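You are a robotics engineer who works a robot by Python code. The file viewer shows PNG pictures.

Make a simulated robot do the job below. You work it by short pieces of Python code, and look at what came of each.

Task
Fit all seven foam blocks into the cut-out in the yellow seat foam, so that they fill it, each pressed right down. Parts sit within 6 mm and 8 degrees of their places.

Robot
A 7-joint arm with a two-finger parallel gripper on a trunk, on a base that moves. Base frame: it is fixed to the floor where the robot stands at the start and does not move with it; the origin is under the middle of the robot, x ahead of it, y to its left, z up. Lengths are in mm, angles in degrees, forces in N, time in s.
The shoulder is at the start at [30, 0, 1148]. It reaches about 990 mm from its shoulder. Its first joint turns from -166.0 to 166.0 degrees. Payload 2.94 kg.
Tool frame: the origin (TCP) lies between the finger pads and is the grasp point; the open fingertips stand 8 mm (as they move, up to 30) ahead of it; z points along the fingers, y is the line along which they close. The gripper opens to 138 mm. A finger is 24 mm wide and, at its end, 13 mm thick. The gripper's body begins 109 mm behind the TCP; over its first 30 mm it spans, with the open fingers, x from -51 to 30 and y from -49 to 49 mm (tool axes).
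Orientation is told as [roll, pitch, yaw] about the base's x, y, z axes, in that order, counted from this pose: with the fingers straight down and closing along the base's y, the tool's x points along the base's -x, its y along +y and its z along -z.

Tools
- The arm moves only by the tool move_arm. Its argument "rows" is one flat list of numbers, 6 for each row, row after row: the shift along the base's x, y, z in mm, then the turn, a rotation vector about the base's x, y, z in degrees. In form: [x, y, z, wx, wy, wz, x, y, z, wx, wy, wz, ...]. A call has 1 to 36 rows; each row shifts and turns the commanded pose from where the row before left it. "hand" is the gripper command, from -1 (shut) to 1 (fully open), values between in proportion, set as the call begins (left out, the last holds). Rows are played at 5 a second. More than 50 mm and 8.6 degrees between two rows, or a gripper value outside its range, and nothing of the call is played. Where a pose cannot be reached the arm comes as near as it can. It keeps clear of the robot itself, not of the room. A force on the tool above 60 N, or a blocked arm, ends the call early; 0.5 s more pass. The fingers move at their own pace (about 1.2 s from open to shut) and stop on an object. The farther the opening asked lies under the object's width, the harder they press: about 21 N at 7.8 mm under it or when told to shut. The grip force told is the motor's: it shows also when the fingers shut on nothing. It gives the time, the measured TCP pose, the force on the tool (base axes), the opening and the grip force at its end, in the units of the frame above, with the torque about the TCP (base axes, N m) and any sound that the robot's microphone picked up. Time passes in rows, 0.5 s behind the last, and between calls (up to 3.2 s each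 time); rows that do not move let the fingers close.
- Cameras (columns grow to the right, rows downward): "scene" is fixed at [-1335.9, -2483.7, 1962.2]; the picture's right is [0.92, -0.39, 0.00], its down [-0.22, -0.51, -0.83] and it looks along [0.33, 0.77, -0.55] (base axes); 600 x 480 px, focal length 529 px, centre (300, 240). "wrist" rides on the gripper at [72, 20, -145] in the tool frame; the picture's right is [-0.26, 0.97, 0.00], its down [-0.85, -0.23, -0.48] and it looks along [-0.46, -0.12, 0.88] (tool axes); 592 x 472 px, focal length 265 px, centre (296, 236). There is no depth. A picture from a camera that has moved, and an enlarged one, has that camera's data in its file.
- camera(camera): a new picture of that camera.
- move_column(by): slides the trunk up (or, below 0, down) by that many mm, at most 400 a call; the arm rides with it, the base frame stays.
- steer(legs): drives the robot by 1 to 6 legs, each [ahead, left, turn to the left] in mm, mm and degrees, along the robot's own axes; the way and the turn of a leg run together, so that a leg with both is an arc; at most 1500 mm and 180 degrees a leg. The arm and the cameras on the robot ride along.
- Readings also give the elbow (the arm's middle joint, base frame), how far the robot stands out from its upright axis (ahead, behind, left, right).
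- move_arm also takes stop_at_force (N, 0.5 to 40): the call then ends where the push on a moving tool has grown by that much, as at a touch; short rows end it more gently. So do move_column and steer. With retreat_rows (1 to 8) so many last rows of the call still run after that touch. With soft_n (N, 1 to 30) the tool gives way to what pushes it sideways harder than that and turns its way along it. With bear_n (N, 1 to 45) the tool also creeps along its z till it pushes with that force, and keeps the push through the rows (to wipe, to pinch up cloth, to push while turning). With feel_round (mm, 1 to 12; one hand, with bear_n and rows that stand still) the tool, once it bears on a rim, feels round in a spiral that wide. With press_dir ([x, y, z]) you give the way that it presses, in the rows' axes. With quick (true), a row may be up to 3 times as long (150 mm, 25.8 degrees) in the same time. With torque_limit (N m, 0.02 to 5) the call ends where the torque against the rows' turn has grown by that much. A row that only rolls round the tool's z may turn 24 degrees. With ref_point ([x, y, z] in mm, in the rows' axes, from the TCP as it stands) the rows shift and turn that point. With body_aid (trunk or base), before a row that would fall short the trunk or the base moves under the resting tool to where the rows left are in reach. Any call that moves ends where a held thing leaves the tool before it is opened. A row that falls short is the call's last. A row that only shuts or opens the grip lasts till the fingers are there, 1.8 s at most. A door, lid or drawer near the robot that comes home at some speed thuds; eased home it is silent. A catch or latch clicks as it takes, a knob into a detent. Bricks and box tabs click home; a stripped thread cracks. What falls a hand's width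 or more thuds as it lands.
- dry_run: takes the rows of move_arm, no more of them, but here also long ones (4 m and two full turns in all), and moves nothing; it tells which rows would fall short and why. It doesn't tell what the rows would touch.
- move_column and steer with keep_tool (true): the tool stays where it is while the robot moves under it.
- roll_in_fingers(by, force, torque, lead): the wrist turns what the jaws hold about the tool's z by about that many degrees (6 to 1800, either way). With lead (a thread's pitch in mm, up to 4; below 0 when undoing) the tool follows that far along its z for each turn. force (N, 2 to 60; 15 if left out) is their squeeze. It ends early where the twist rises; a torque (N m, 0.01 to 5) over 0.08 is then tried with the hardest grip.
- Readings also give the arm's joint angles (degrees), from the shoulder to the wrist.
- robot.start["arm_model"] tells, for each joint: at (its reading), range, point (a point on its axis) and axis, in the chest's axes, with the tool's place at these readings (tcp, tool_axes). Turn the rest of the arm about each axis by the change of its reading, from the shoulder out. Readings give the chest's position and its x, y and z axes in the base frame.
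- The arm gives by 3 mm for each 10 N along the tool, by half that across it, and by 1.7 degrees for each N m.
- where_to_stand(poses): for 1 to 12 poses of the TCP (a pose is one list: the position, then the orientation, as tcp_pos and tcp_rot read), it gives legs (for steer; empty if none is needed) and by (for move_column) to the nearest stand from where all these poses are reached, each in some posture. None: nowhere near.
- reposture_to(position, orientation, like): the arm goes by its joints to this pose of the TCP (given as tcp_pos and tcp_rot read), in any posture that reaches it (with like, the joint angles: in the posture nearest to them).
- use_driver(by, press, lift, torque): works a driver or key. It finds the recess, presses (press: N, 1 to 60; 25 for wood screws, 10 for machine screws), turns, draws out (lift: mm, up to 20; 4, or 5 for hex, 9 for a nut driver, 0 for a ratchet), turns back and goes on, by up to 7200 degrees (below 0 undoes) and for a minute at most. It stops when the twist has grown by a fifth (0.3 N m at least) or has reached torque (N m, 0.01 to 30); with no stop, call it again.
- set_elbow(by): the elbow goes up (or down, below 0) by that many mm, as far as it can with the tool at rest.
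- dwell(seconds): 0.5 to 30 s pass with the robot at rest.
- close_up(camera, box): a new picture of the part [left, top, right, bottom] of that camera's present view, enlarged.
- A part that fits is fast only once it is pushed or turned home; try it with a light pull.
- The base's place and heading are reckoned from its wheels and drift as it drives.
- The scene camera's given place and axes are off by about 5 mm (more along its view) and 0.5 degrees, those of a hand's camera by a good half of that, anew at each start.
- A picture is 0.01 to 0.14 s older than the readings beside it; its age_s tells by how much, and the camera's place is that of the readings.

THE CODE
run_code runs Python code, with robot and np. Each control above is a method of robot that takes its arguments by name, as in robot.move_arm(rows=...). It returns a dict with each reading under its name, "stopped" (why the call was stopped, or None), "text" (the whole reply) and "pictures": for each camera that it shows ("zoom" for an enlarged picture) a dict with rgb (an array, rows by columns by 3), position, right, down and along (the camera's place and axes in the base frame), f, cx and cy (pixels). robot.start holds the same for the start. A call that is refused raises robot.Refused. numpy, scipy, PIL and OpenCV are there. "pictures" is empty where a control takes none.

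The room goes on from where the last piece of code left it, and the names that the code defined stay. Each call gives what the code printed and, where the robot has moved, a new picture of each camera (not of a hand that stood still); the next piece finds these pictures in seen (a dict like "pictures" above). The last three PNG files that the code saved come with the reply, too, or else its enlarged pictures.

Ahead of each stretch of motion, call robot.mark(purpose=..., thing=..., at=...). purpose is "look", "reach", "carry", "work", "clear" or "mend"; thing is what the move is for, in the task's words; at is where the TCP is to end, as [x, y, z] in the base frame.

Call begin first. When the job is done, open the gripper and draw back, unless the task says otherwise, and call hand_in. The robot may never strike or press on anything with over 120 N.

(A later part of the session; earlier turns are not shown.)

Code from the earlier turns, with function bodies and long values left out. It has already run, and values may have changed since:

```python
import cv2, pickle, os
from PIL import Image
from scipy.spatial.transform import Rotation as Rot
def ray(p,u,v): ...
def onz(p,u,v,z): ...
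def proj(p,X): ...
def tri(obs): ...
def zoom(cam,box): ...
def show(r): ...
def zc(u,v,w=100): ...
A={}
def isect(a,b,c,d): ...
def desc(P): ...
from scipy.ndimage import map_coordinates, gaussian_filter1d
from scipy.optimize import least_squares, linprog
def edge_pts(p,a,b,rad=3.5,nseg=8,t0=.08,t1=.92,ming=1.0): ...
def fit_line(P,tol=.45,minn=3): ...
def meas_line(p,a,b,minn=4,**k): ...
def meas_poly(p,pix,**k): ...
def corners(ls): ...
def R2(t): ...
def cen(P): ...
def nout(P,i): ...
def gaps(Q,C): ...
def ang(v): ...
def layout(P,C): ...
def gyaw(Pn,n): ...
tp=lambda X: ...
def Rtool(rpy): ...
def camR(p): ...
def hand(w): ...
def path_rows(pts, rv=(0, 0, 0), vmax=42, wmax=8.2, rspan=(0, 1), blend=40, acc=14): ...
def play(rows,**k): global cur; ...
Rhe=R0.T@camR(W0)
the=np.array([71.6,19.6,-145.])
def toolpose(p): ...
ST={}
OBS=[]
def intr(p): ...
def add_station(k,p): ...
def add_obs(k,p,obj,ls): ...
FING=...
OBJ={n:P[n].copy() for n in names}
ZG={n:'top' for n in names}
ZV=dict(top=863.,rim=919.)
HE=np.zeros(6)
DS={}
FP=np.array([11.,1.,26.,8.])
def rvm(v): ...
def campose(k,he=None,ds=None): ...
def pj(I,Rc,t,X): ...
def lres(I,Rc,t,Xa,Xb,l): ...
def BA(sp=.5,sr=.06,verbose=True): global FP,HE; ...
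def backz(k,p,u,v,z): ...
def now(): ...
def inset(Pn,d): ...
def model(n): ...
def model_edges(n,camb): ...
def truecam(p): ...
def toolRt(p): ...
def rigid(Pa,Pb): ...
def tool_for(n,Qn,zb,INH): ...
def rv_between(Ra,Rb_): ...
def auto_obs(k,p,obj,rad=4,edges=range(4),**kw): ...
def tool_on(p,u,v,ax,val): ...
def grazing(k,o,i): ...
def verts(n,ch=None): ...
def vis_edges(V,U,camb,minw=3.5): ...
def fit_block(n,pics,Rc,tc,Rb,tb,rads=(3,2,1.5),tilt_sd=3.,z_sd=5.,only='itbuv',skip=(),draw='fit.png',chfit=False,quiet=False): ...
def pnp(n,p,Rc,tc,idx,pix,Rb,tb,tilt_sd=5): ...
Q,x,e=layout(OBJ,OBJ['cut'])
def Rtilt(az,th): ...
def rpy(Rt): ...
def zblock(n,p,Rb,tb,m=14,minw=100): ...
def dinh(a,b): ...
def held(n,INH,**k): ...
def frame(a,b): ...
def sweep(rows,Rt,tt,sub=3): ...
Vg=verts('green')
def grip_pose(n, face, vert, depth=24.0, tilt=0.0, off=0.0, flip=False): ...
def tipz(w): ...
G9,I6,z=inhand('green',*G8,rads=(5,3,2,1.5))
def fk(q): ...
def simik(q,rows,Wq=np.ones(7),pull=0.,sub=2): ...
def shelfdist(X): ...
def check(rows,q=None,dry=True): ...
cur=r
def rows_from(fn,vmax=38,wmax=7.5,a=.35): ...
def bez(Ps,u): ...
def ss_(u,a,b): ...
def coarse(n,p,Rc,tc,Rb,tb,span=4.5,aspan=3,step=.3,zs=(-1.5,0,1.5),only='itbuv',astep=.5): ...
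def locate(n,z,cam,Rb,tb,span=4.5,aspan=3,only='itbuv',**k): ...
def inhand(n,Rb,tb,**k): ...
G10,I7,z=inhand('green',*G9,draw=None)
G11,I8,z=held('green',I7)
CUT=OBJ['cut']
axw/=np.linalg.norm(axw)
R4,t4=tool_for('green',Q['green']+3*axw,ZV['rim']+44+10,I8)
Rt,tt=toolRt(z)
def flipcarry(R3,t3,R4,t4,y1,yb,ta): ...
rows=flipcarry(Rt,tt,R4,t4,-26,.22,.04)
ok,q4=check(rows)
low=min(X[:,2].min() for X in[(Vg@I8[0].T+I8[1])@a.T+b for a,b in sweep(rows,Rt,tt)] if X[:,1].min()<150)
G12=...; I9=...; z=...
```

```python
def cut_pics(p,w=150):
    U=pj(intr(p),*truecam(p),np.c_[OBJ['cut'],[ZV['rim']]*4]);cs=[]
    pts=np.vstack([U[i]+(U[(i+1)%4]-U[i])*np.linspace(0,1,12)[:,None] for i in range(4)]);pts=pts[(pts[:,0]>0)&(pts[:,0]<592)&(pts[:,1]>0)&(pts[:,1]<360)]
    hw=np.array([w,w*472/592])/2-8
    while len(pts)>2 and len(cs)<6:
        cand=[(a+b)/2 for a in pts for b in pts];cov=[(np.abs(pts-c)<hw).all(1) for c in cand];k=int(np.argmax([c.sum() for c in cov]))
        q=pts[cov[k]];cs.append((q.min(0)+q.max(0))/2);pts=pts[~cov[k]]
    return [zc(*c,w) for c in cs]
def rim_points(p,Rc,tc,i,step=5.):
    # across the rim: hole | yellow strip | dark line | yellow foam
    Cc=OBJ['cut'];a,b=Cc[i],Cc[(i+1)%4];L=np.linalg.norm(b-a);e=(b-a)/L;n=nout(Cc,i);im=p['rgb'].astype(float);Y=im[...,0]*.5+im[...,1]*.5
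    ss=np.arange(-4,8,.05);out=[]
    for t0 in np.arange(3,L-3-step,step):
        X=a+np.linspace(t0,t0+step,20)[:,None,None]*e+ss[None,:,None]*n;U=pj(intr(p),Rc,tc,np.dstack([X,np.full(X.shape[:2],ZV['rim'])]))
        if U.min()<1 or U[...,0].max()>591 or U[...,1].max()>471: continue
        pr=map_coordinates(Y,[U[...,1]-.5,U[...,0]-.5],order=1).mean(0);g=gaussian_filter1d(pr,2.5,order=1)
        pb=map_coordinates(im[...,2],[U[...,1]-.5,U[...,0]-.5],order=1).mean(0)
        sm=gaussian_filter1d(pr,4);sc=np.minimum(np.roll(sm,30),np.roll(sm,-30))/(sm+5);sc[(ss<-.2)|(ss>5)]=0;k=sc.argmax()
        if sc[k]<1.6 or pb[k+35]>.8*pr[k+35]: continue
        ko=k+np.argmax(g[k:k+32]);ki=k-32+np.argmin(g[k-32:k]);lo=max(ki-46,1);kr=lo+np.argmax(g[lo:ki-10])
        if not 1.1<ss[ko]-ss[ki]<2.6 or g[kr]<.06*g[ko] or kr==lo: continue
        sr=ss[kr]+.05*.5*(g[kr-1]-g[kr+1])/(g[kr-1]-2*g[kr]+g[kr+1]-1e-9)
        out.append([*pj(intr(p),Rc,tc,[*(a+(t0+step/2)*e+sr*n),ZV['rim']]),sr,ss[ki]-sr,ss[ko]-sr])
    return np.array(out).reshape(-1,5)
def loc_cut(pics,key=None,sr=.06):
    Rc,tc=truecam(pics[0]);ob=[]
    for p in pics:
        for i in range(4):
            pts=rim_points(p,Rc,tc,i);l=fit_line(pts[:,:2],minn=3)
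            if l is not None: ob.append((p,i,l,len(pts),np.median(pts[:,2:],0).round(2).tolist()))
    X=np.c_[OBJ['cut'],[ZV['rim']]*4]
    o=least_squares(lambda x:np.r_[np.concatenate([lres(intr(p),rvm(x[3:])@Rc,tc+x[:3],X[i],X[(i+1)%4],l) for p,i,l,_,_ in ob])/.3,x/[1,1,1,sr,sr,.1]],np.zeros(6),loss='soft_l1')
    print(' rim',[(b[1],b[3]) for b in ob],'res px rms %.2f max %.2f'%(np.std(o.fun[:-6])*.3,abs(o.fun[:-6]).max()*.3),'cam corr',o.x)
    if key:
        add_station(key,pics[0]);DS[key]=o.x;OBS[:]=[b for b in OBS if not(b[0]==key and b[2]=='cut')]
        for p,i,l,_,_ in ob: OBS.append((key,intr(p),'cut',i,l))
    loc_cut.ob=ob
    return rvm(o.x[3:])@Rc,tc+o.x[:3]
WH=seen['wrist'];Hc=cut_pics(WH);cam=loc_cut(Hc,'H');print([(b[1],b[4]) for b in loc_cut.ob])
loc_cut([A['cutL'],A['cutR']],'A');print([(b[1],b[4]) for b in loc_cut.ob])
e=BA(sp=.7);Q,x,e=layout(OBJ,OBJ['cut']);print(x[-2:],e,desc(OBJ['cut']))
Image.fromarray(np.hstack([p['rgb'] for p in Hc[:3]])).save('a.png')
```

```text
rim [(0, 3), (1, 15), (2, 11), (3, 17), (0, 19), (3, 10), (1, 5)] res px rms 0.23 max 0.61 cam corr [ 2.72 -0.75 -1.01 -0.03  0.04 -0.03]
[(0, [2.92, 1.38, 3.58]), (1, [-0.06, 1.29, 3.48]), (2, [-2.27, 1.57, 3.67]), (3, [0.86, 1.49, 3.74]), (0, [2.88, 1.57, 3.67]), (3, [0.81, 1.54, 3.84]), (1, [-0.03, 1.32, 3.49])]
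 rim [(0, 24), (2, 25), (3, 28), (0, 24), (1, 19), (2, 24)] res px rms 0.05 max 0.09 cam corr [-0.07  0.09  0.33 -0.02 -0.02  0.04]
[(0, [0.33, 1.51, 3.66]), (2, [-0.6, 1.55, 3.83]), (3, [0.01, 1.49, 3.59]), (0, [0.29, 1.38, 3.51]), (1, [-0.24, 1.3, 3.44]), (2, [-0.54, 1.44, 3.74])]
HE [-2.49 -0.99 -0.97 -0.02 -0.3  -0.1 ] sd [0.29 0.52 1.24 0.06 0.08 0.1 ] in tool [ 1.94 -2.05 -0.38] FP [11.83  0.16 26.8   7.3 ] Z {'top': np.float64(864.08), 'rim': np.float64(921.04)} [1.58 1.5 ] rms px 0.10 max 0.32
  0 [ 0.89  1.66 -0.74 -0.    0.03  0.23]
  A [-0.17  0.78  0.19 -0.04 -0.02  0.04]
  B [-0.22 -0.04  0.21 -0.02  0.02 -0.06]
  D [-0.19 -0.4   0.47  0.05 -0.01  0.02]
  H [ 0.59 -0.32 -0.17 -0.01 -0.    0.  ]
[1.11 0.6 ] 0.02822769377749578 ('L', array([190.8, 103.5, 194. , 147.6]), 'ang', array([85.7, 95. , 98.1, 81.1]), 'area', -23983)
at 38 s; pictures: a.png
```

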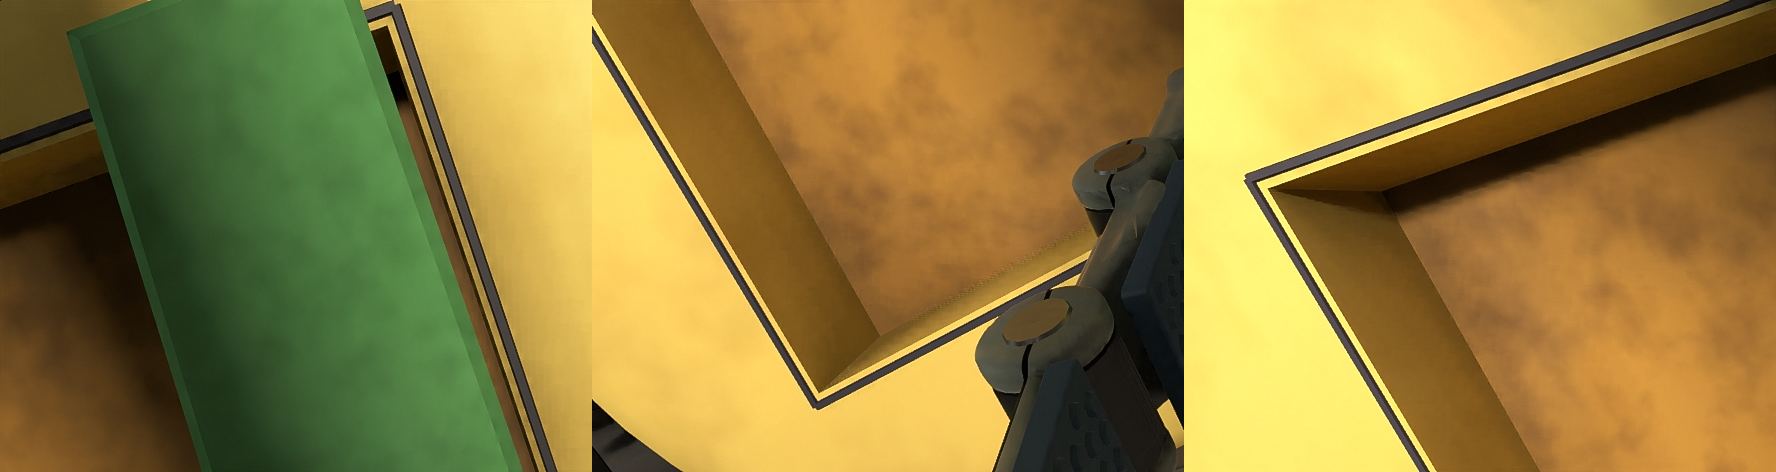

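```python
def BA(sp=.7,sr=.06,verbose=True):
    global HE,FP
    ks=list(ST);os_=list(OBJ);zs=list(ZV)
    x0=np.r_[HE,FP,np.concatenate([DS.get(k,np.zeros(6)) for k in ks]),np.concatenate([OBJ[o].ravel() for o in os_]),[ZV[z] for z in zs]]
    def un(x):
        i=10;ds={k:x[i+6*j:i+6*j+6] for j,k in enumerate(ks)};i+=6*len(ks)
        ob={o:x[i+8*j:i+8*j+8].reshape(4,2) for j,o in enumerate(os_)};i+=8*len(os_)
        return x[:6],x[6:10],ds,ob,dict(zip(zs,x[i:]))
    def f(x):
        he,fp,ds,ob,zv=un(x);cp={k:campose(k,he,ds[k]) for k in ks};X={o:np.c_[ob[o],[zv[ZG[o]]]*4] for o in ob}
        res=[lres(I,*cp[k],X[o][i],X[o][(i+1)%4],l)/.25 for k,I,o,i,l in OBS]
        Rc=Rhe@rvm(he[3:]);t=the+Rhe@he[:3]
        res+=[(pj(I,Rc,t,[sx*fp[0],sy*(w/2+fp[1]),fp[2+j]])-uv)/4 for I,j,sx,sy,w,uv in FING]
        res.append(he/[3,3,3,.3,.3,.3]);res.append([(fp[1]-.5)/1.,(fp[3]-7.5)/1.,(zv['top']-862.5)/.4])
        res+=[ds[k]/([5,5,sp,sr,sr,.4] if k=='0' else [sp]*3+[sr]*3) for k in ks]
        res.append((x-x0)*1e-3)
        return np.concatenate(res)
    o=least_squares(f,x0,loss='soft_l1',f_scale=2.5,max_nfev=25);HE,FP,ds,ob,zv=un(o.x);DS.update(ds);OBJ.update(ob);ZV.update(zv);e=o.fun[:2*len(OBS)]*.25
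    print('HE',HE,'Z',{k:round(float(v),2) for k,v in ZV.items()},'rms px %.2f max %.2f'%(e.std(),abs(e).max()))
    if verbose:
        for k in ks: print(' ',k,DS[k])
BA();Q,x,e=layout(OBJ,OBJ['cut']);print(x[-2:],e);ZT=ZV['top']-44
PL={}  # outlines of the blocks already in
def report(n,G):
    X=verts(n)@G[0].T+G[1];tl=np.degrees(G[0][:2,2])
    print('  lowest over rim %.1f, top outline over seated %.1f, lean'%(X[:,2].min()-ZV['rim'],G[1][2]-ZV['rim']-14),tl,'off nominal',cen(X[8:12,:2])-cen(Q[n]),'yaw %.2f'%rigid(Q[n],X[8:12,:2]))
    print('  gaps',{'/'.join(k):np.round(v,2).tolist() for k,v in gaps({**PL,n:X[8:12,:2]},OBJ['cut']).items() if n in k[0] or n in k[1]})
    return X
cam=loc_cut(Hc);G12=locate('green',z,cam,*G12);X=report('green',G12)
```

```text
HE [-2.54 -1.19 -0.02 -0.02 -0.29 -0.08] Z {'top': 862.59, 'rim': 919.81} rms px 0.09 max 0.25
  0 [ 0.11  1.38 -0.9  -0.01  0.02  0.23]
  A [-0.5   0.91  0.3  -0.06 -0.03  0.04]
  B [-0.15  0.01  0.14 -0.04  0.02 -0.06]
  D [-0.25 -0.64  0.21  0.1  -0.    0.02]
  H [ 1.   -0.25 -0.1  -0.01  0.01 -0.  ]
[1.1 0.6] 0.024382397228480505
 rim [(0, 3), (1, 15), (2, 11), (3, 17), (0, 18), (3, 10), (1, 5)] res px rms 0.06 max 0.14 cam corr [ 1.01 -0.27 -0.09 -0.01  0.02 -0.  ]
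 fit green i0 i1 i2 i3 t0 t1 t2 t3 | rms 0.12 max 0.23 pos [877.72 -60.47 971.57] rpy [  -0.36   -0.16 -102.62] moved [ 0.18  0.03  0.29 -0.03  0.01 -0.  ] sd [0.07 0.04 0.09 0.27 0.28 0.05]
  lowest over rim 7.4, top outline over seated 37.8, lean [0.38 0.08] off nominal [ 0.08 -3.42] yaw 0.12
  gaps {'green/wall1': [3.94, 3.68], 'green/wall2': [-0.1, -0.21], 'green/wall0': [2.16, 2.09]}
at 38 s; pictures: fit.png
```

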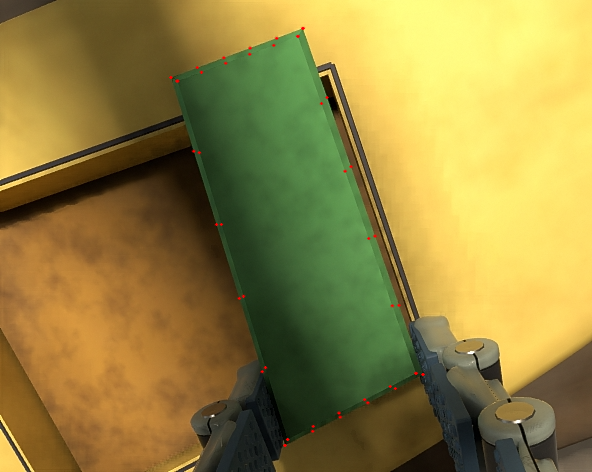

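```python
def corr_for(n,G,Qt,z):
    # shift and turn of the TCP that bring the block's lower outline, level, onto Qt
    Rn=rvm([0,0,rigid(OBJ[n],Qt)]);rv=rv_between(G[0],Rn);tt=toolRt(z)[1]
    t1=tt+rvm(rv)@(G[1]-tt);return np.r_[cen(Qt)-t1[:2],G[1][2]-t1[2],rv]
c=corr_for('green',G12,Q['green']+2.5*axw,z);print(c)
rows=[c+[0,0,-3,0,0,0]]+[[0,0,-d,0,0,0] for d in(4,4,4,4,4,3)]
r=play(rows,stop_at_force=4)
def look(n,INH,key=None,**k):
    p=robot.camera(camera='wrist')['pictures']['wrist'];cam=loc_cut(cut_pics(p),key);Rt,tt=toolRt(p);G=(Rt@INH[0],tt+Rt@INH[1]);z=zblock(n,p,*G)
    R0c,t0c=truecam(p);dR=cam[0]@R0c.T
    G=locate(n,z,cam,dR@G[0],cam[1]+dR@(G[1]-t0c),**k);X=report(n,G)
    I=(Rt.T@dR.T@G[0],Rt.T@(t0c+dR.T@(G[1]-cam[1])-tt));dinh(INH,I);look.cam=cam;look.p=p;print('  tool',tt+cam[1]-t0c,rpy(dR@Rt))
    return G,I,z
G13,I10,z=look('green',I9,span=2.4,aspan=1.5)
```

```text
[-1.21  0.89  0.26  0.08 -0.38 -0.12]
cmd [ -1.21   0.89 -25.74   0.08  -0.38  -0.12] 7 rows -> {'stopped': None, 't': 39.4, 'tcp_pos': [920.9, -77.2, 955.7], 'tcp_rot': [-0.4, 9.8, -25.8], 'ft_force': [-0.5, 0.0, -0.9], 'wrist_torque': [0.0, -0.02, 0.01], 'width': 51.9, 'grip_force': 8.8, 'joint angles': [14.3, 54.0, -2.1, 59.7, 3.1, 76.0, 9.1]}
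 rim [(0, 4), (1, 10), (2, 11), (3, 17), (1, 4), (0, 14), (3, 9), (0, 18)] res px rms 0.07 max 0.15 cam corr [-0.09  0.35 -0.48  0.01 -0.04  0.06]
 fit green i0 i1 i2 i3 t0 t1 t2 t3 | rms 0.10 max 0.28 pos [876.77 -58.9  946.83] rpy [   0.15   -0.2  -102.62] moved [ 0.06  0.14  0.34  0.03 -0.05 -0.01] sd [0.07 0.04 0.09 0.26 0.27 0.05]
  lowest over rim -17.2, top outline over seated 13.0, lean [-0.11  0.23] off nominal [-0.54 -1.96] yaw 0.12
  gaps {'green/wall1': [2.77, 2.51], 'green/wall2': [0.79, 0.69], 'green/wall0': [0.99, 0.93]}
  in-hand shift [ 0.07  0.14 -0.34] turn [-0.04 -0.03  0.  ]
  tool [920.24 -76.75 955.47] [ -0.41   9.69 -25.71]
at 39 s; pictures: scene, wrist, fit.png
```

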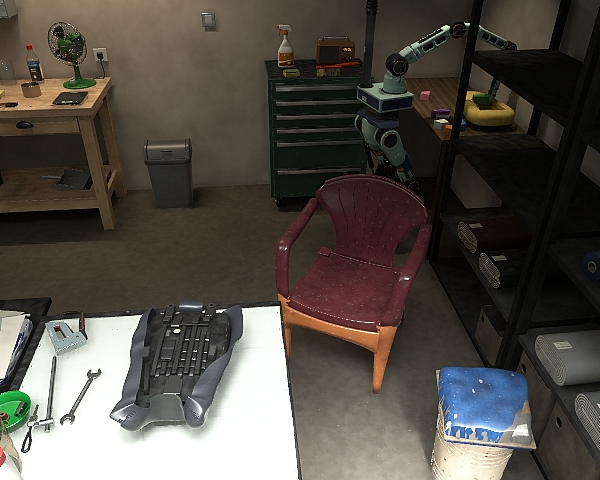

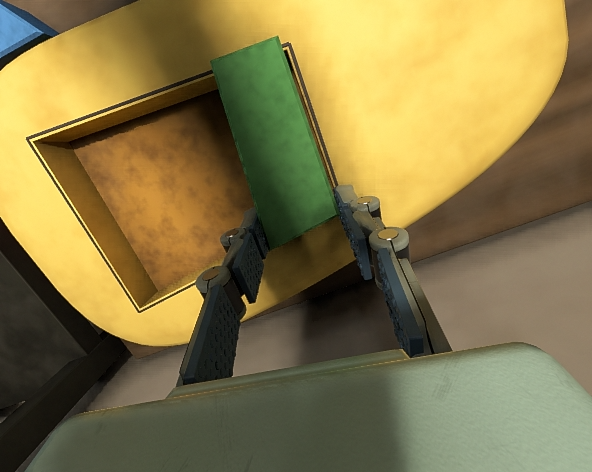

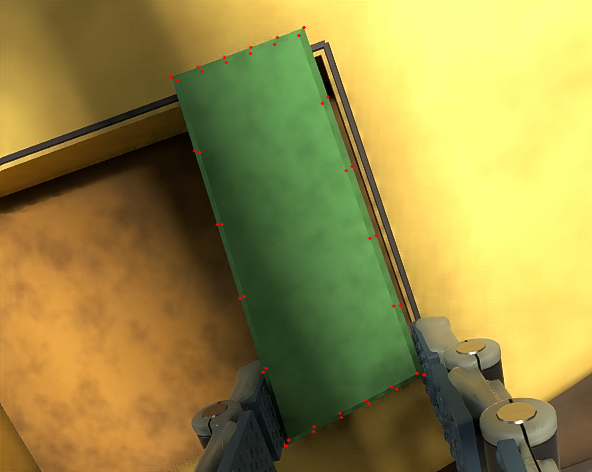

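```python
d=-axw*2.25
r=play([[*(d/2),-2,0,0,0],[*(d/2),-1.3,0,0,0]],stop_at_force=4)
G14,I11,z=look('green',I10,span=1.5,aspan=1,draw=None)
tt=toolRt(z)[1]
robot.mark(purpose='clear',thing='green foam block',at=(tt+[0,0,22]).tolist())
r=play([[0]*6],hand=hand(61))
r=play([[0,0,7,0,0,0],[0,0,10,0,0,0],[0,0,5,0,0,0]])
def seated(n,Qn=None):
    Qn=PL.get(n,Q[n]) if Qn is None else Qn;return rvm([0,0,rigid(OBJ[n],Qn)]),np.r_[cen(Qn),ZV['rim']+14]
def survey(ns,cam=None,p=None,store=True,**k):
    if cam is None: p=robot.camera(camera='wrist')['pictures']['wrist'];cam=loc_cut(cut_pics(p))
    out={}
    for j,n in enumerate(ns):
        z=zblock(n,p,*seated(n));G=locate(n,z,cam,*seated(n),only='it',span=3,aspan=2,draw='s%d.png'%j if j<2 else None,**k);X=report(n,G);out[n]=G
        if store: PL[n]=X[4:8,:2].copy()
    survey.tool=(toolRt(p)[0],toolRt(p)[1]+cam[1]-truecam(p)[1]);print('  tool',survey.tool[1],rpy(survey.tool[0]))
    return out
survey(['green']);print(r['text'])
```

```text
cmd [ 0.69  2.14 -3.3   0.    0.    0.  ] 2 rows -> {'stopped': None, 't': 40.0, 'tcp_pos': [921.6, -75.6, 954.5], 'tcp_rot': [-0.4, 9.7, -25.8], 'ft_force': [0.7, -0.3, 0.6], 'wrist_torque': [0.01, -0.01, -0.01], 'width': 51.9, 'grip_force': 8.5, 'joint angles': [14.1, 54.2, -2.1, 59.7, 3.1, 75.8, 9.3]}
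 rim [(0, 4), (2, 11), (3, 15), (0, 14), (3, 9), (0, 18)] res px rms 0.09 max 0.17 cam corr [-0.37 -0.33  0.1  -0.02 -0.09  0.02]
 fit green i0 i1 i2 i3 t0 t1 t2 t3 | rms 0.09 max 0.22 pos [877.34 -57.76 944.92] rpy [   0.24   -0.19 -102.65] moved [ 0.    0.01  0.03 -0.04 -0.03  0.  ] sd [0.07 0.04 0.09 0.27 0.28 0.05]
  lowest over rim -19.2, top outline over seated 11.1, lean [-0.19  0.23] off nominal [ 0.09 -0.83] yaw 0.10
  gaps {'green/wall1': [1.47, 1.25], 'green/wall2': [0.4, 0.31], 'green/wall0': [1.08, 1.03]}
  in-hand shift [ 0.01  0.01 -0.02] turn [ 0.02 -0.04  0.  ]
  tool [920.7  -75.55 953.51] [ -0.35   9.65 -25.73]
cmd [0. 0. 0. 0. 0. 0.] 1 rows -> {'stopped': None, 't': 40.6, 'tcp_pos': [921.9, -73.4, 953.8], 'tcp_rot': [-0.3, 9.7, -25.8], 'ft_force': [0.0, 0.5, 0.9], 'wrist_torque': [0.0, -0.03, -0.03], 'width': 60.4, 'grip_force': 0.0, 'joint angles': [14.2, 54.2, -2.1, 59.8, 3.1, 75.6, 9.3]}
cmd [ 0.  0. 22.  0.  0.  0.] 3 rows -> {'stopped': None, 't': 41.6, 'tcp_pos': [920.6, -73.7, 976.5], 'tcp_rot': [-0.4, 9.7, -25.8], 'ft_force': [0.4, -0.1, 0.1], 'wrist_torque': [0.0, -0.03, -0.03], 'width': 60.9, 'grip_force': 0.1, 'joint angles': [14.2, 52.6, -2.2, 59.1, 3.1, 77.9, 9.3]}
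 rim [(0, 7), (1, 13), (2, 7), (3, 20), (0, 22), (3, 8), (1, 6)] res px rms 0.08 max 0.18 cam corr [ 0.04  0.01 -0.02  0.01 -0.04  0.05]
 fit green i0 i1 i3 t0 t1 t3 | rms 0.58 max 0.98 pos [876.26 -54.6  937.51] rpy [   8.16   -2.43 -102.57] moved [-1.88  0.52  3.7  -4.15 -7.43  0.35] sd [0.39 0.13 1.26 0.82 1.72 0.09]
  lowest over rim -34.1, top outline over seated 3.7, lean [-7.42  4.12] off nominal [ 4.06 -0.38] yaw 0.38
  gaps {'green/wall1': [0.06, -0.79], 'green/wall2': [-2.88, -3.02], 'green/wall0': [5.19, 5.01]}
  tool [919.81 -75.12 973.61] [ -0.4    9.6  -25.76]
t: 41.6
tcp_pos: [920.6, -73.7, 976.5]
tcp_rot: [-0.4, 9.7, -25.8]
ft_force: [0.4, -0.1, 0.1]
wrist_torque: [0.0, -0.03, -0.03]
width: 60.9
grip_force: 0.1
joint angles: [14.2, 52.6, -2.2, 59.1, 3.1, 77.9, 9.3]
elbow: [638.3, 3.1, 1339.9]
joints allow a turn about the tool's z of: [180.0, -200.0]
trunk travel left (down, up): [-369.0, 85.0]
robot x, y, heading: [310.6, 75.4, -0.2]
stands out: [701.0, 283.0, 283.0, 283.0]
chest position: [310.2, 77.2, 1147.8]
chest axes: [[1.0, 0.0006, 0.0], [-0.0006, 1.0, 0.0], [0.0, 0.0, 1.0]]
stops so far: 1
at 42 s; pictures: scene, wrist, s0.png
```

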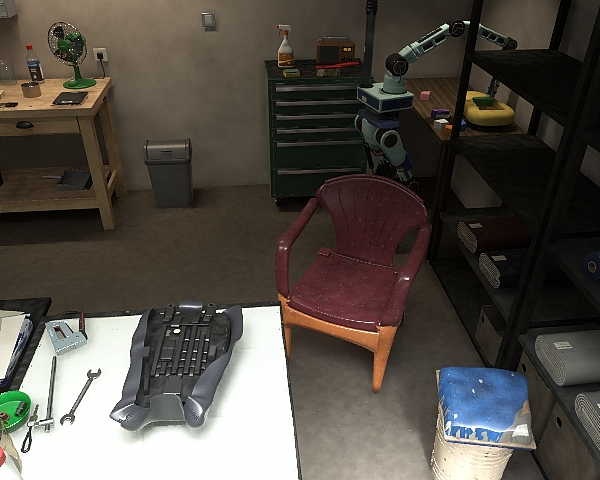

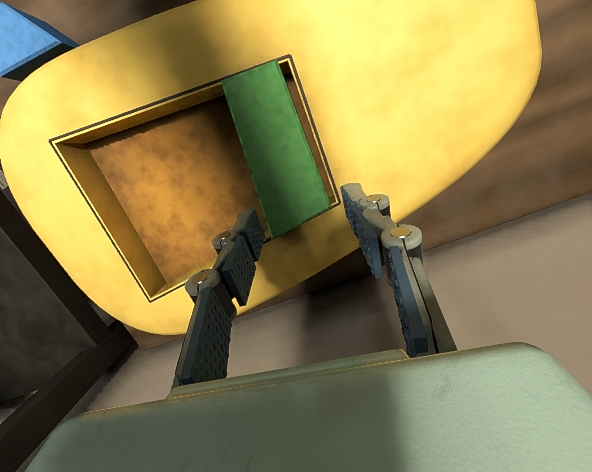

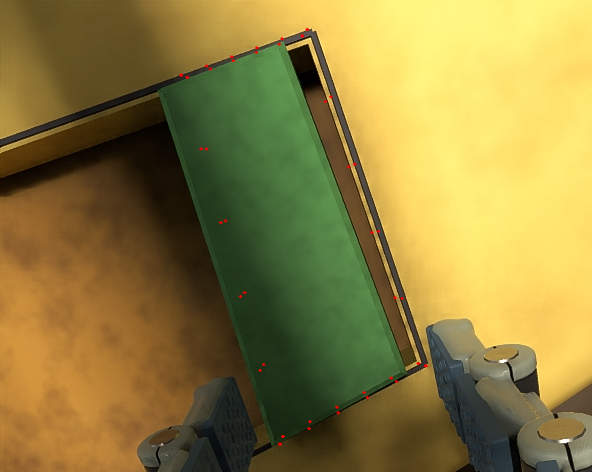

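```python
def survey(ns,cam=None,p=None,store=True,shift=(0,0),span=3,aspan=2,**k):
    if cam is None: p=robot.camera(camera='wrist')['pictures']['wrist'];cam=loc_cut(cut_pics(p))
    out={}
    for j,n in enumerate(ns):
        G=seated(n);G=(G[0],G[1]+[*shift,0])
        z=zblock(n,p,*G);G=locate(n,z,cam,*G,only='it',span=span,aspan=aspan,draw='s%d.png'%j if j<3 else None,**k);X=report(n,G);out[n]=G
        if store: PL[n]=X[4:8,:2].copy()
    survey.tool=(toolRt(p)[0],toolRt(p)[1]+cam[1]-truecam(p)[1]);survey.cam=cam;survey.p=p;print('  tool',survey.tool[1],rpy(survey.tool[0]))
    return out
PL.pop('green');o=survey(['green'],shift=axw*7,span=4)
```

```text
rim [(0, 7), (1, 13), (2, 7), (3, 20), (0, 22), (3, 8), (1, 6)] res px rms 0.08 max 0.18 cam corr [ 0.04  0.01 -0.03  0.01 -0.03  0.05]
 fit green i0 i2 i3 t1 t2 t3 | rms 0.35 max 1.08 pos [874.97 -61.34 933.91] rpy [   0.08    0.47 -101.68] moved [-0.06  0.12  0.1   0.44 -0.18  0.06] sd [0.09 0.06 0.14 0.41 0.37 0.08]
  lowest over rim -30.1, top outline over seated 0.1, lean [-0.18 -0.44] off nominal [-2.29 -3.93] yaw 1.06
  gaps {'green/wall1': [6.11, 4.17], 'green/wall2': [2.4, 1.42], 'green/wall0': [0.56, -0.15]}
  tool [919.81 -75.12 973.6 ] [ -0.4    9.6  -25.76]
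at 42 s; pictures: s0.png
```

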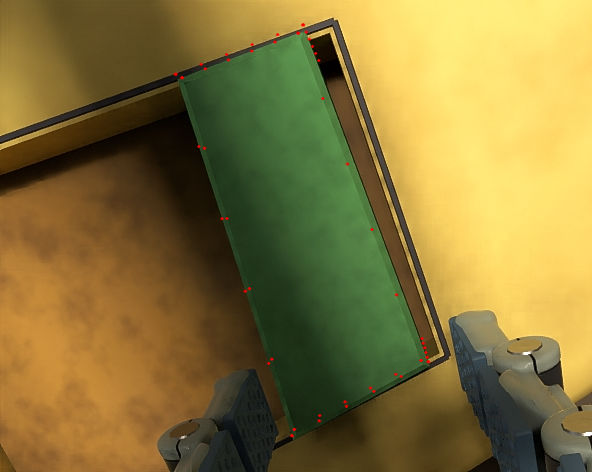

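```python
def coarse(n,p,Rc,tc,Rb,tb,span=4.5,aspan=3,step=.3,zs=(-1.5,0,1.5),only='itbuv',astep=.5,K=5):
    im=cv2.GaussianBlur(p['rgb'].astype(np.float32),(0,0),1.0);Gx=cv2.Sobel(im,-1,1,0);Gy=cv2.Sobel(im,-1,0,1)
    V=verts(n);U=pj(intr(p),Rc,tc,V@Rb.T+tb);E=[e for e in vis_edges(V,U,Rb.T@(tc-tb),1.5) if e[0][0] in only];ss=np.linspace(.05,.95,14)[:,None]
    items=[]
    for nm,a,b,w in E:
        e=(U[b]-U[a])/np.linalg.norm(U[b]-U[a]);items.append((V[a]+(V[b]-V[a])*ss,np.minimum(np.log1p(np.linalg.norm(Gx*e[1]-Gy*e[0],axis=2)/8),2.6).astype(np.float32)))
    ch=(im+3)/(im+3).sum(2,keepdims=True);m=np.zeros(im.shape[:2],np.uint8);cv2.fillPoly(m,[np.int32((U[:4]-U[:4].mean(0))*.6+U[:4].mean(0))],1)
    c0=np.median(ch[m>0],0);sim=(3*np.exp(-.5*((ch-c0)**2).sum(2)/.06**2)).astype(np.float32);Mv=(V[:4]+V[4:8])/2
    items+=[(Mv[i]+(Mv[(i+1)%4]-Mv[i])*ss,sim) for i in range(4)]
    gx=np.arange(-span,span+.01,step);Dl=np.stack(np.meshgrid(gx,gx,zs),-1).reshape(-1,3);Dd=Dl[:,None]@Rb.T;S=[];ans=np.arange(-aspan,aspan+.01,astep)
    for an in ans:
        Rq=Rb@rvm([0,0,an]);sc=0
        for M,G in items:
            Uq=pj(intr(p),Rc,tc,M@Rq.T+tb+Dd).astype(np.float32)-.5;sc=sc+cv2.remap(G,Uq[...,0],Uq[...,1],cv2.INTER_LINEAR).sum(1)
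        S.append(sc)
    S=np.array(S);out=[]
    for _ in range(K):
        i,k=np.unravel_index(S.argmax(),S.shape)
        if S[i,k]<0: break
        out.append((Rb@rvm([0,0,ans[i]]),tb+Dd[k,0],S[i,k]))
        S[(np.abs(ans-ans[i])[:,None]<1.3)&(np.linalg.norm(Dl[:,:2]-Dl[k,:2],axis=1)[None]<1.2)]=-1
    return out
def fit_quality(n,p,Rc,tc,Rb,tb,only):
    V=verts(n);U=pj(intr(p),Rc,tc,V@Rb.T+tb);q=0
    for nm,a,b,w in vis_edges(V,U,Rb.T@(tc-tb),2.5):
        if nm[0] in only:
            P_=edge_pts(p,U[a],U[b],rad=1.5,nseg=12)
            if len(P_): q+=(np.abs(np.cross((U[b]-U[a])/np.linalg.norm(U[b]-U[a]),P_-U[a]))<.45).sum()
    return q
def locate(n,z,cam,Rb,tb,span=4.5,aspan=3,only='itbuv',zs=(-1.5,0,1.5),draw='fit.png',**k):
    res=[]
    cs=coarse(n,z,*cam,Rb,tb,span=span,aspan=aspan,only=only,zs=zs)
    for Rq,tq,sc in cs:
        try: G=fit_block(n,[z],*cam,Rq,tq,rads=(2.5,1.5),only=only,draw=None,quiet=True,**k)
        except Exception: continue
        res.append((fit_quality(n,z,*cam,*G,only)+.25*(sc-cs[0][2]),G))
    print('  candidates',[round(float(a[0])) for a in res]);G=max(res,key=lambda a:a[0])[1]
    return fit_block(n,[z],*cam,*G,rads=(1.5,1.2),only=only,draw=draw,**k)
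o=survey(['green'],span=4.5,aspan=3,tilt_sd=.5)
```

```text
rim [(0, 7), (1, 13), (2, 7), (3, 20), (0, 22), (3, 8), (1, 6)] res px rms 0.08 max 0.19 cam corr [ 0.05  0.01 -0.03  0.01 -0.03  0.05]
  candidates [62, 54, 55, 50, 53]
 fit green i0 i1 i2 i3 t1 t2 t3 | rms 0.27 max 0.76 pos [876.47 -61.92 934.05] rpy [  -0.27    0.18 -101.74] moved [ 0.07 -0.11 -0.45  0.15  0.47 -0.11] sd [0.08 0.06 0.15 0.3  0.38 0.07]
  lowest over rim -30.1, top outline over seated 0.2, lean [ 0.22 -0.23] off nominal [-1.06 -4.67] yaw 1.00
  gaps {'green/wall1': [6.34, 4.51], 'green/wall2': [1.03, 0.11], 'green/wall0': [1.96, 1.3]}
  tool [919.82 -75.12 973.6 ] [ -0.4    9.6  -25.76]
at 42 s; pictures: s0.png
```

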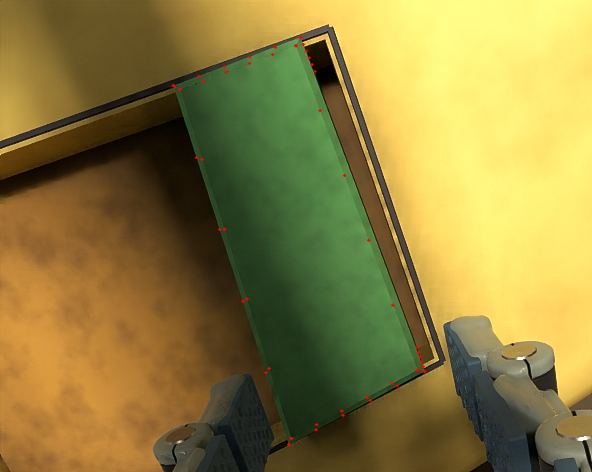

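```python
Rt,tt=survey.tool;g=cen(PL['green']);Rp=Rtilt(-23,0);zc_=ZV['rim']+16+29.4
hov=np.r_[g,zc_+7]
robot.mark(purpose='work',thing='green foam block',at=[*(g-5*axw).tolist(),float(zc_)])
rows=path_rows([tt,hov],rv_between(Rt,Rp),vmax=20,acc=9)
r=play(rows,hand=hand(13))
d=-axw*6.5
r=play([[0,0,-3,0,0,0]]+[[0,0,-1.6,0,0,0]]*6+[[*(d/2),0,0,0,0]]*2+[[0,0,-2.5,0,0,0],[0]*6,[0]*6],stop_at_force=3,retreat_rows=5);print(r.get('mean force'))
o=survey(['green'],shift=-axw*2.5,span=4.5,aspan=2,tilt_sd=.5)
```

```text
cmd [-43.35  13.2   -1.39  -3.6   -8.91   2.72] 5 rows -> {'stopped': None, 't': 42.9, 'tcp_pos': [878.5, -61.8, 973.9], 'tcp_rot': [0.0, 0.0, -23.4], 'ft_force': [0.3, 0.0, 0.6], 'wrist_torque': [0.01, 0.0, 0.0], 'width': 13.1, 'grip_force': 0.1, 'joint angles': [12.7, 37.5, -2.4, 86.7, 1.7, 55.8, 7.9]}
cmd [  2.     6.18 -15.1    0.     0.     0.  ] 12 rows -> {'stopped': None, 't': 45.8, 'tcp_pos': [880.2, -55.0, 967.1], 'tcp_rot': [-0.1, 0.1, -23.4], 'ft_force': [-1.4, -1.3, 6.4], 'wrist_torque': [-0.02, -0.01, 0.0], 'width': 12.7, 'grip_force': 0.0, 'joint angles': [11.9, 38.2, -2.4, 86.9, 1.6, 55.0, 8.7]}
[-1.17, -1.44, 6.2]
 rim [(0, 12), (1, 11), (2, 12), (3, 23), (2, 5), (0, 20), (3, 8)] res px rms 0.06 max 0.12 cam corr [-0.55 -1.14 -1.09 -0.02 -0.05  0.1 ]
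  candidates [43, 51, 34, 40, 22]
 fit green i0 i2 i3 t0 t2 t3 | rms 0.17 max 0.37 pos [876.43 -60.95 933.61] rpy [  -0.18   -0.17 -101.82] moved [-0.   -0.01 -0.09 -0.06  0.1   0.  ] sd [0.05 0.06 0.37 0.43 0.37 0.06]
  lowest over rim -30.4, top outline over seated -0.2, lean [0.21 0.13] off nominal [-1.1  -3.94] yaw 0.92
  gaps {'green/wall1': [5.59, 3.9], 'green/wall2': [1.19, 0.34], 'green/wall0': [1.59, 0.98]}
  tool [878.78 -54.86 965.32] [ -0.14   0.02 -23.41]
at 46 s; pictures: scene, wrist, s0.png
```

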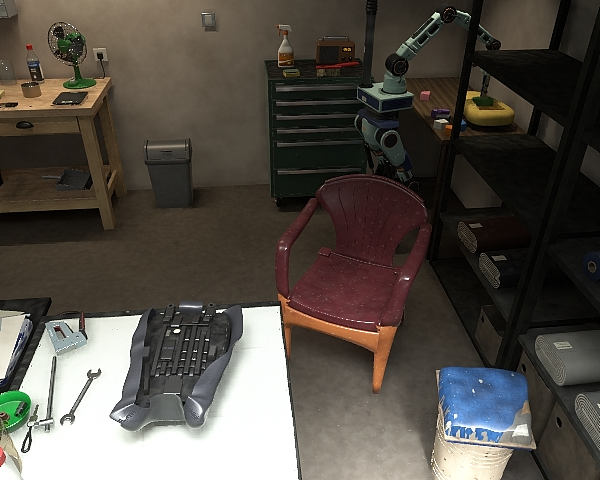

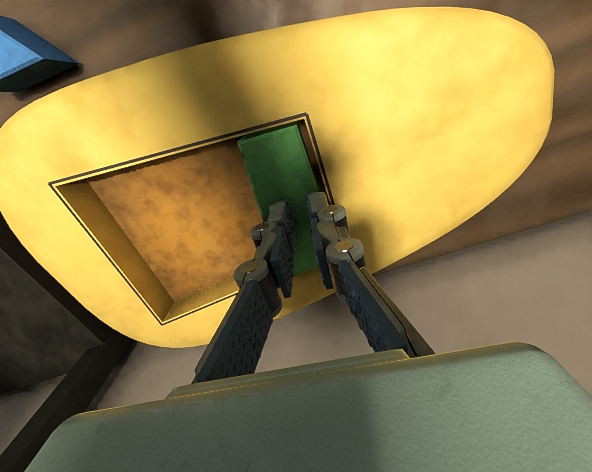

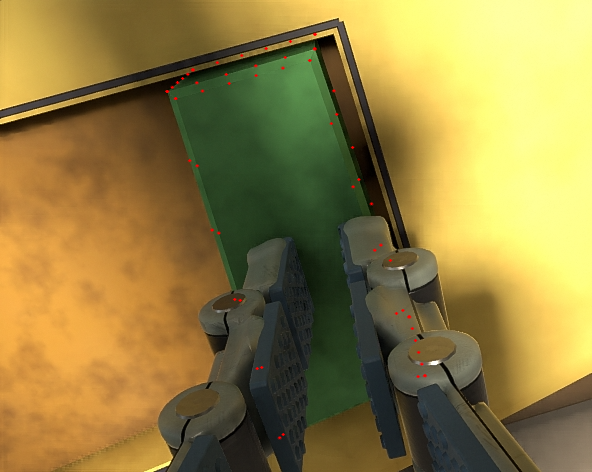

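```python
print(r['text'])
d=-axw*5
r=play([[*(d/3),0,0,0,0]]*3+[[0]*6]*2);print(r.get('mean force'))
o=survey(['green'],shift=-axw*2.5,span=4,aspan=2,tilt_sd=2)
```

```text
t: 45.8
tcp_pos: [880.2, -55.0, 967.1]
tcp_rot: [-0.1, 0.1, -23.4]
ft_force: [-1.4, -1.3, 6.4]
mean force: [-1.17, -1.44, 6.2]
wrist_torque: [-0.02, -0.01, 0.0]
width: 12.7
grip_force: 0.0
joint angles: [11.9, 38.2, -2.4, 86.9, 1.6, 55.0, 8.7]
elbow: [583.3, 25.0, 1410.6]
joints allow a turn about the tool's z of: [200.0, -220.0]
a touch in row 7; it went on from row 8
trunk travel left (down, up): [-369.0, 85.0]
robot x, y, heading: [310.6, 75.4, -0.2]
stands out: [622.0, 283.0, 283.0, 283.0]
chest position: [309.7, 76.7, 1148.0]
chest axes: [[1.0, 0.0006, 0.0007], [-0.0006, 1.0, 0.0], [-0.0007, 0.0, 1.0]]
stops so far: 1
cmd [1.54 4.76 0.   0.   0.   0.  ] 5 rows -> {'stopped': None, 't': 46.9, 'tcp_pos': [881.1, -51.0, 966.4], 'tcp_rot': [-0.1, -0.1, -23.0], 'ft_force': [-1.2, -2.5, 6.2], 'wrist_torque': [-0.13, 0.1, -0.01], 'width': 13.1, 'grip_force': 0.4, 'joint angles': [11.6, 38.2, -2.3, 86.8, 1.6, 55.0, 8.7]}
[-2.16, -2.27, 6.21]
 rim [(0, 13), (1, 11), (2, 12), (3, 23), (2, 6), (0, 20), (3, 8)] res px rms 0.14 max 0.38 cam corr [-0.44 -0.24 -1.38 -0.06 -0.02 -0.13]
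  candidates [44, 44, 52, 41, 51]
 fit green i0 i2 i3 t0 t2 t3 | rms 0.08 max 0.12 pos [876.95 -59.43 934.55] rpy [   0.21    0.54 -102.07] moved [-0.    0.02  0.09  0.12 -0.07  0.01] sd [0.05 0.09 0.6  0.75 0.59 0.07]
  lowest over rim -29.5, top outline over seated 0.7, lean [-0.32 -0.48] off nominal [-0.21 -1.99] yaw 0.68
  gaps {'green/wall1': [3.22, 1.97], 'green/wall2': [0.63, 0.01], 'green/wall0': [1.5, 1.06]}
  tool [880.29 -51.27 965.69] [ -0.04  -0.05 -22.99]
at 47 s; pictures: scene, wrist, s0.png
```

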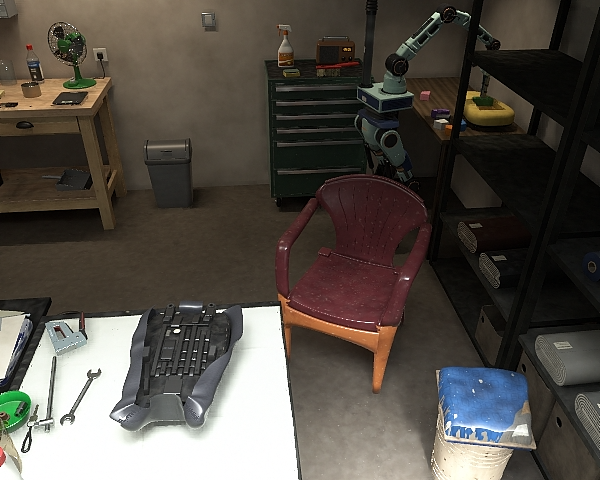

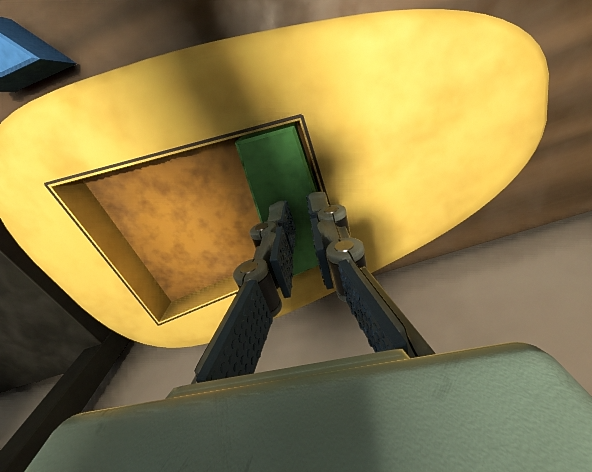

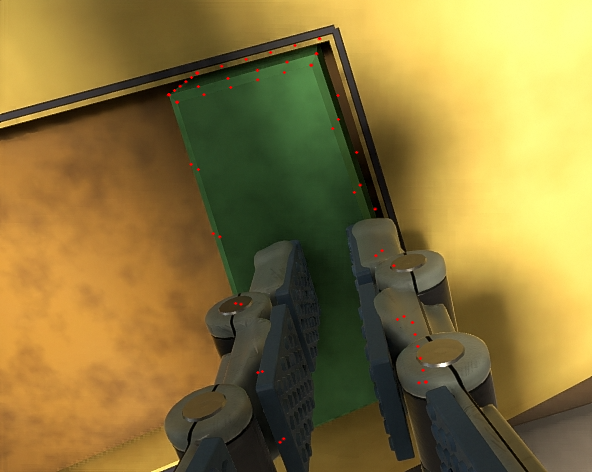

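```python
def pick_pose(n,face,vert,flip=False,depth=20,off=0):
    Rg,tg_,w=grip_pose(n,face,vert,depth,flip=flip,off=off);t=np.r_[cen(OBJ[n]),ZV['top']]+tg_;yaw=rpy(Rg)[2]
    print(n,'w %.1f yaw %.1f place yaw %.1f'%(w,yaw,yaw+rigid(OBJ[n],Q[n])),'tcp',t,'com in tool',Rg.T@(-tg_));return Rg,t,w
def turn_to(Ra,Rb_,yaw=None):
    return rv_between(Ra,Rb_)
def go_rows(Ra,ta,Rb_,tb,vias,dyaw=None,rspan=(.08,.8),blend=50,vmax=42):
    # turn about the vertical by dyaw (shortest if None), the small rest of the turn spread along
    if dyaw is None: dyaw=(rpy(Rb_)[2]-rpy(Ra)[2]+180)%360-180
    rows=path_rows([ta,*vias,tb],(0,0,dyaw),rspan=rspan,blend=blend,vmax=vmax,wmax=8.3)
    rest=rv_between(rvm([0,0,dyaw])@Ra,Rb_);k=len(rows)-2
    done=rvm(rows[k+1:,3:].sum(0));rows[k,3:]=Rot.from_matrix(rvm(done.T@rest)@rvm(rows[k,3:])).as_rotvec(degrees=True)
    return rows
Rg,tg,w=pick_pose('blue',1,3)
Rt,tt=survey.tool;tt=tt+[.4,.5,-1.9]   # the commanded pose lies a little under the pressed one
rows=go_rows(Rt,tt,Rg,tg,[tt+[0,0,40],[tg[0],tg[1],985]],blend=45)
ok,_=check(rows)
if ok:
    robot.mark(purpose='reach',thing='blue foam block',at=tg.tolist())
    r=play(rows[:2]);r=play(rows[2:],hand=hand(w+20))
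    Gb,Ib,z=inhand('blue',np.eye(3),np.r_[cen(OBJ['blue']),ZV['top']],span=3,aspan=1);print((verts('blue')@Ib[0].T+Ib[1])[4:8])
```

```text
blue w 59.7 yaw 15.6 place yaw 99.5 tcp [ 642.   -191.44  872.24] com in tool [-1.33  4.31  9.66]
  check: shelf arm 99 hand 96, over table 163, wall 156 end q [ 42.  31.   0. 122.  -0.  27. -57.] elbow [ 499.  -65. 1440.] max step 10.5 every row is in reach
cmd [-3.5  -2.06 29.91  0.    0.    0.  ] 2 rows -> {'stopped': None, 't': 47.8, 'tcp_pos': [878.2, -52.0, 992.9], 'tcp_rot': [0.1, -0.1, -23.0], 'ft_force': [0.8, 0.6, -0.6], 'wrist_torque': [0.03, 0.02, 0.0], 'width': 13.1, 'grip_force': 0.1, 'joint angles': [12.0, 35.4, -2.3, 86.6, 1.8, 57.9, 8.3]}
cmd [-235.19 -138.61 -121.46    0.02    0.05   38.63] 11 rows -> {'stopped': None, 't': 50.4, 'tcp_pos': [644.2, -190.0, 872.1], 'tcp_rot': [0.3, 0.0, 15.6], 'ft_force': [-0.3, 0.4, 0.4], 'wrist_torque': [-0.01, -0.01, -0.02], 'width': 79.9, 'grip_force': 0.1, 'joint angles': [41.8, 31.2, 0.3, 121.6, -0.1, 27.6, -57.0]}
  candidates [131, 107, 103, 41, 49]
 fit blue i0 i1 i2 i3 t0 t1 t2 t3 b0 v0 v1 | rms 0.10 max 0.23 pos [ 641.12 -186.66  862.09] rpy [-0.02 -0.03  0.01] moved [-0.  0.  0. -0.  0. -0.] sd [0.03 0.02 0.07 0.08 0.05 0.04]
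[[ 35.34 -16.99   9.04]
 [ 13.37  29.91   9.33]
 [-41.38  29.89   9.25]
 [  1.89 -29.84   8.9 ]]
at 50 s; pictures: scene, wrist, fit.png
```

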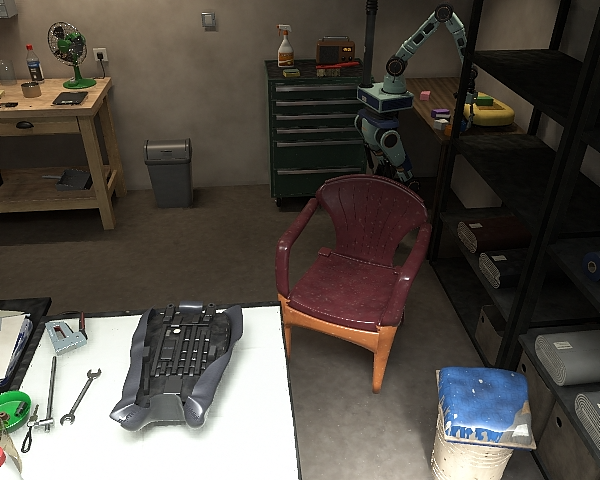

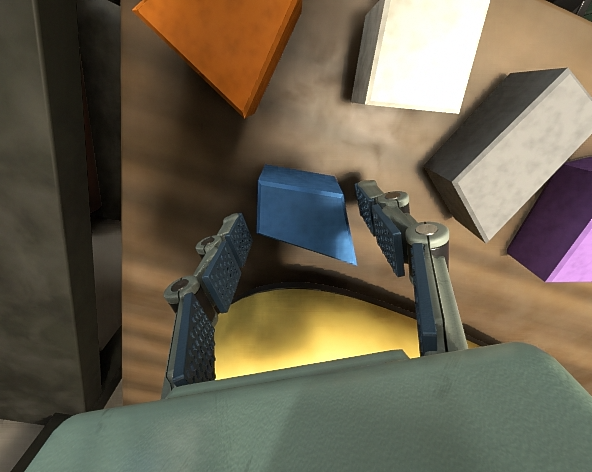

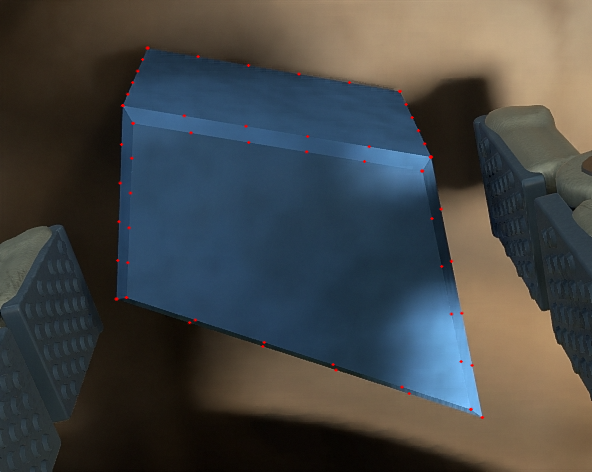

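```python
def grip(n,w,I,under=4.5):
    r=play([[0]*6],hand=hand(w-under));G,I2_,z=held(n,I,span=3,aspan=2,draw=None);print((verts(n)@I2_[0].T+I2_[1])[4:8].tolist())
    assert abs(r['width']-w)<1.2 and r['grip_force']>5
    return G,I2_,z
def carry(n,I,z,Qt,over=5,dyaw=None,via=None,rspan=(.12,.85),lift=(0,0)):
    Rg,tg=tool_for(n,Qt,ZV['rim']+44+over,I);Rt,tt=toolRt(z);tt=(tt+np.array(cur['tcp_pos']))/2;zc_=ZV['rim']+44+I[1][2]+16+22
    rows=go_rows(Rt,tt,Rg,tg,[[tt[0]+lift[0],tt[1]+lift[1],zc_]]+([[*via,zc_]] if via else [])+[[tg[0],tg[1],zc_]],dyaw=dyaw,rspan=rspan,blend=35,vmax=36)
    ok,_=check(rows);print('  to',tg,rpy(Rg))
    assert ok
    robot.mark(purpose='carry',thing=n+' foam block',at=tool_for(n,Q[n],ZV['rim']+35,I)[1].tolist())
    r=play(rows);assert not r['stopped']
Gb,Ib2,z=grip('blue',w,Ib)
CUT=OBJ['cut']
carry('blue',Ib2,z,Q['blue']+7*axw-3*nout(CUT,2))
Gb,Ib3,z=look('blue',Ib2,span=1.5,aspan=1)
o=survey(['green'],cam=look.cam,p=look.p,span=2.5,aspan=1,tilt_sd=.3,z_sd=.3,zs=(0,))
```

```text
cmd [0. 0. 0. 0. 0. 0.] 1 rows -> {'stopped': None, 't': 50.9, 'tcp_pos': [644.0, -189.9, 872.0], 'tcp_rot': [0.3, 0.0, 15.6], 'ft_force': [0.6, 0.2, -0.3], 'wrist_torque': [0.01, 0.03, 0.01], 'width': 59.5, 'grip_force': 8.4, 'joint angles': [41.8, 31.2, 0.3, 121.6, -0.1, 27.5, -57.0]}
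  candidates [131, 110, 108, 45, 41]
 fit blue i0 i1 i2 i3 t0 t1 t2 t3 b0 v0 v1 | rms 0.10 max 0.21 pos [ 640.98 -186.38  862.1 ] rpy [-0.03  0.02  0.  ] moved [-0. -0.  0. -0.  0.  0.] sd [0.03 0.02 0.07 0.08 0.06 0.04]
  in-hand shift [-0.12  0.16 -0.11] turn [-0.    0.06  0.01]
  tool [ 642.62 -190.65  871.1 ] [ 0.37  0.06 15.69]
[[35.2262313644727, -16.8218848648137, 8.893725187594118], [13.24177800049675, 30.072124799753105, 9.205763841721579], [-41.500098543200316, 30.031136346716846, 9.174753936401302], [1.7773687210369284, -29.681062819062813, 8.78600010638038]]
  check: shelf arm 98 hand 84, over table 165, wall 134 end q [  31.   42.   19.   80.  -15.   61. -109.] elbow [ 573.  -52. 1393.] max step 7.2 every row is in reach
  to [ 884.83 -113.39  977.8 ] [ 0.4   0.03 99.52]
cmd [241.52  76.89 106.25   0.03   0.03  83.83] 16 rows -> {'stopped': None, 't': 54.6, 'tcp_pos': [883.5, -114.0, 979.3], 'tcp_rot': [-0.1, 0.2, 99.0], 'ft_force': [-0.2, 0.0, -0.6], 'wrist_torque': [-0.01, -0.01, 0.05], 'width': 59.5, 'grip_force': 10.3, 'joint angles': [31.3, 41.4, 18.6, 81.0, -14.3, 59.8, -108.9]}
 rim [(0, 6), (3, 17), (2, 11), (3, 4), (0, 17), (2, 14)] res px rms 0.11 max 0.19 cam corr [ 0.11  0.68  0.09  0.01 -0.02 -0.01]
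  candidates [117, 92, 30, 51, 89]
 fit blue i0 i1 i2 i3 t0 t1 t2 t3 b0 v0 v1 | rms 0.18 max 0.68 pos [ 879.92 -115.1   968.63] rpy [-0.47 -0.04 83.59] moved [ 0.  0. -0. -0.  0. -0.] sd [0.02 0.03 0.07 0.06 0.08 0.04]
  lowest over rim 4.6, top outline over seated 34.8, lean [-0.47  0.01] off nominal [-5.26 -6.61] yaw -0.24
  gaps {'blue/wall2': [4.36, 4.55], 'blue/green': [6.68, 7.87]}
  in-hand shift [-0.01 -0.1   0.02] turn [-0.04 -0.   -0.02]
  tool [ 884.11 -113.99  977.66] [-0.11  0.13 99.25]
  candidates [17, 16, 8, 12, 4]
 fit green i1 i2 t1 | rms 0.57 max 1.04 pos [876.94 -58.85 933.79] rpy [   2.69    0.4  -103.27] moved [-0.1   0.16  0.   -0.11 -1.03 -0.41] sd [0.08 0.19 0.3  0.33 0.49 0.13]
  lowest over rim -32.7, top outline over seated -0.0, lean [-2.71  0.22] off nominal [ 1.46 -1.91] yaw -0.55
  gaps {'green/wall1': [1.41, 2.36], 'green/wall2': [-1.28, -0.78], 'green/wall0': [2.61, 2.98]}
  tool [ 884.11 -113.99  977.66] [-0.09  0.13 99.26]
at 55 s; pictures: scene, wrist, fit.png, s0.png
```

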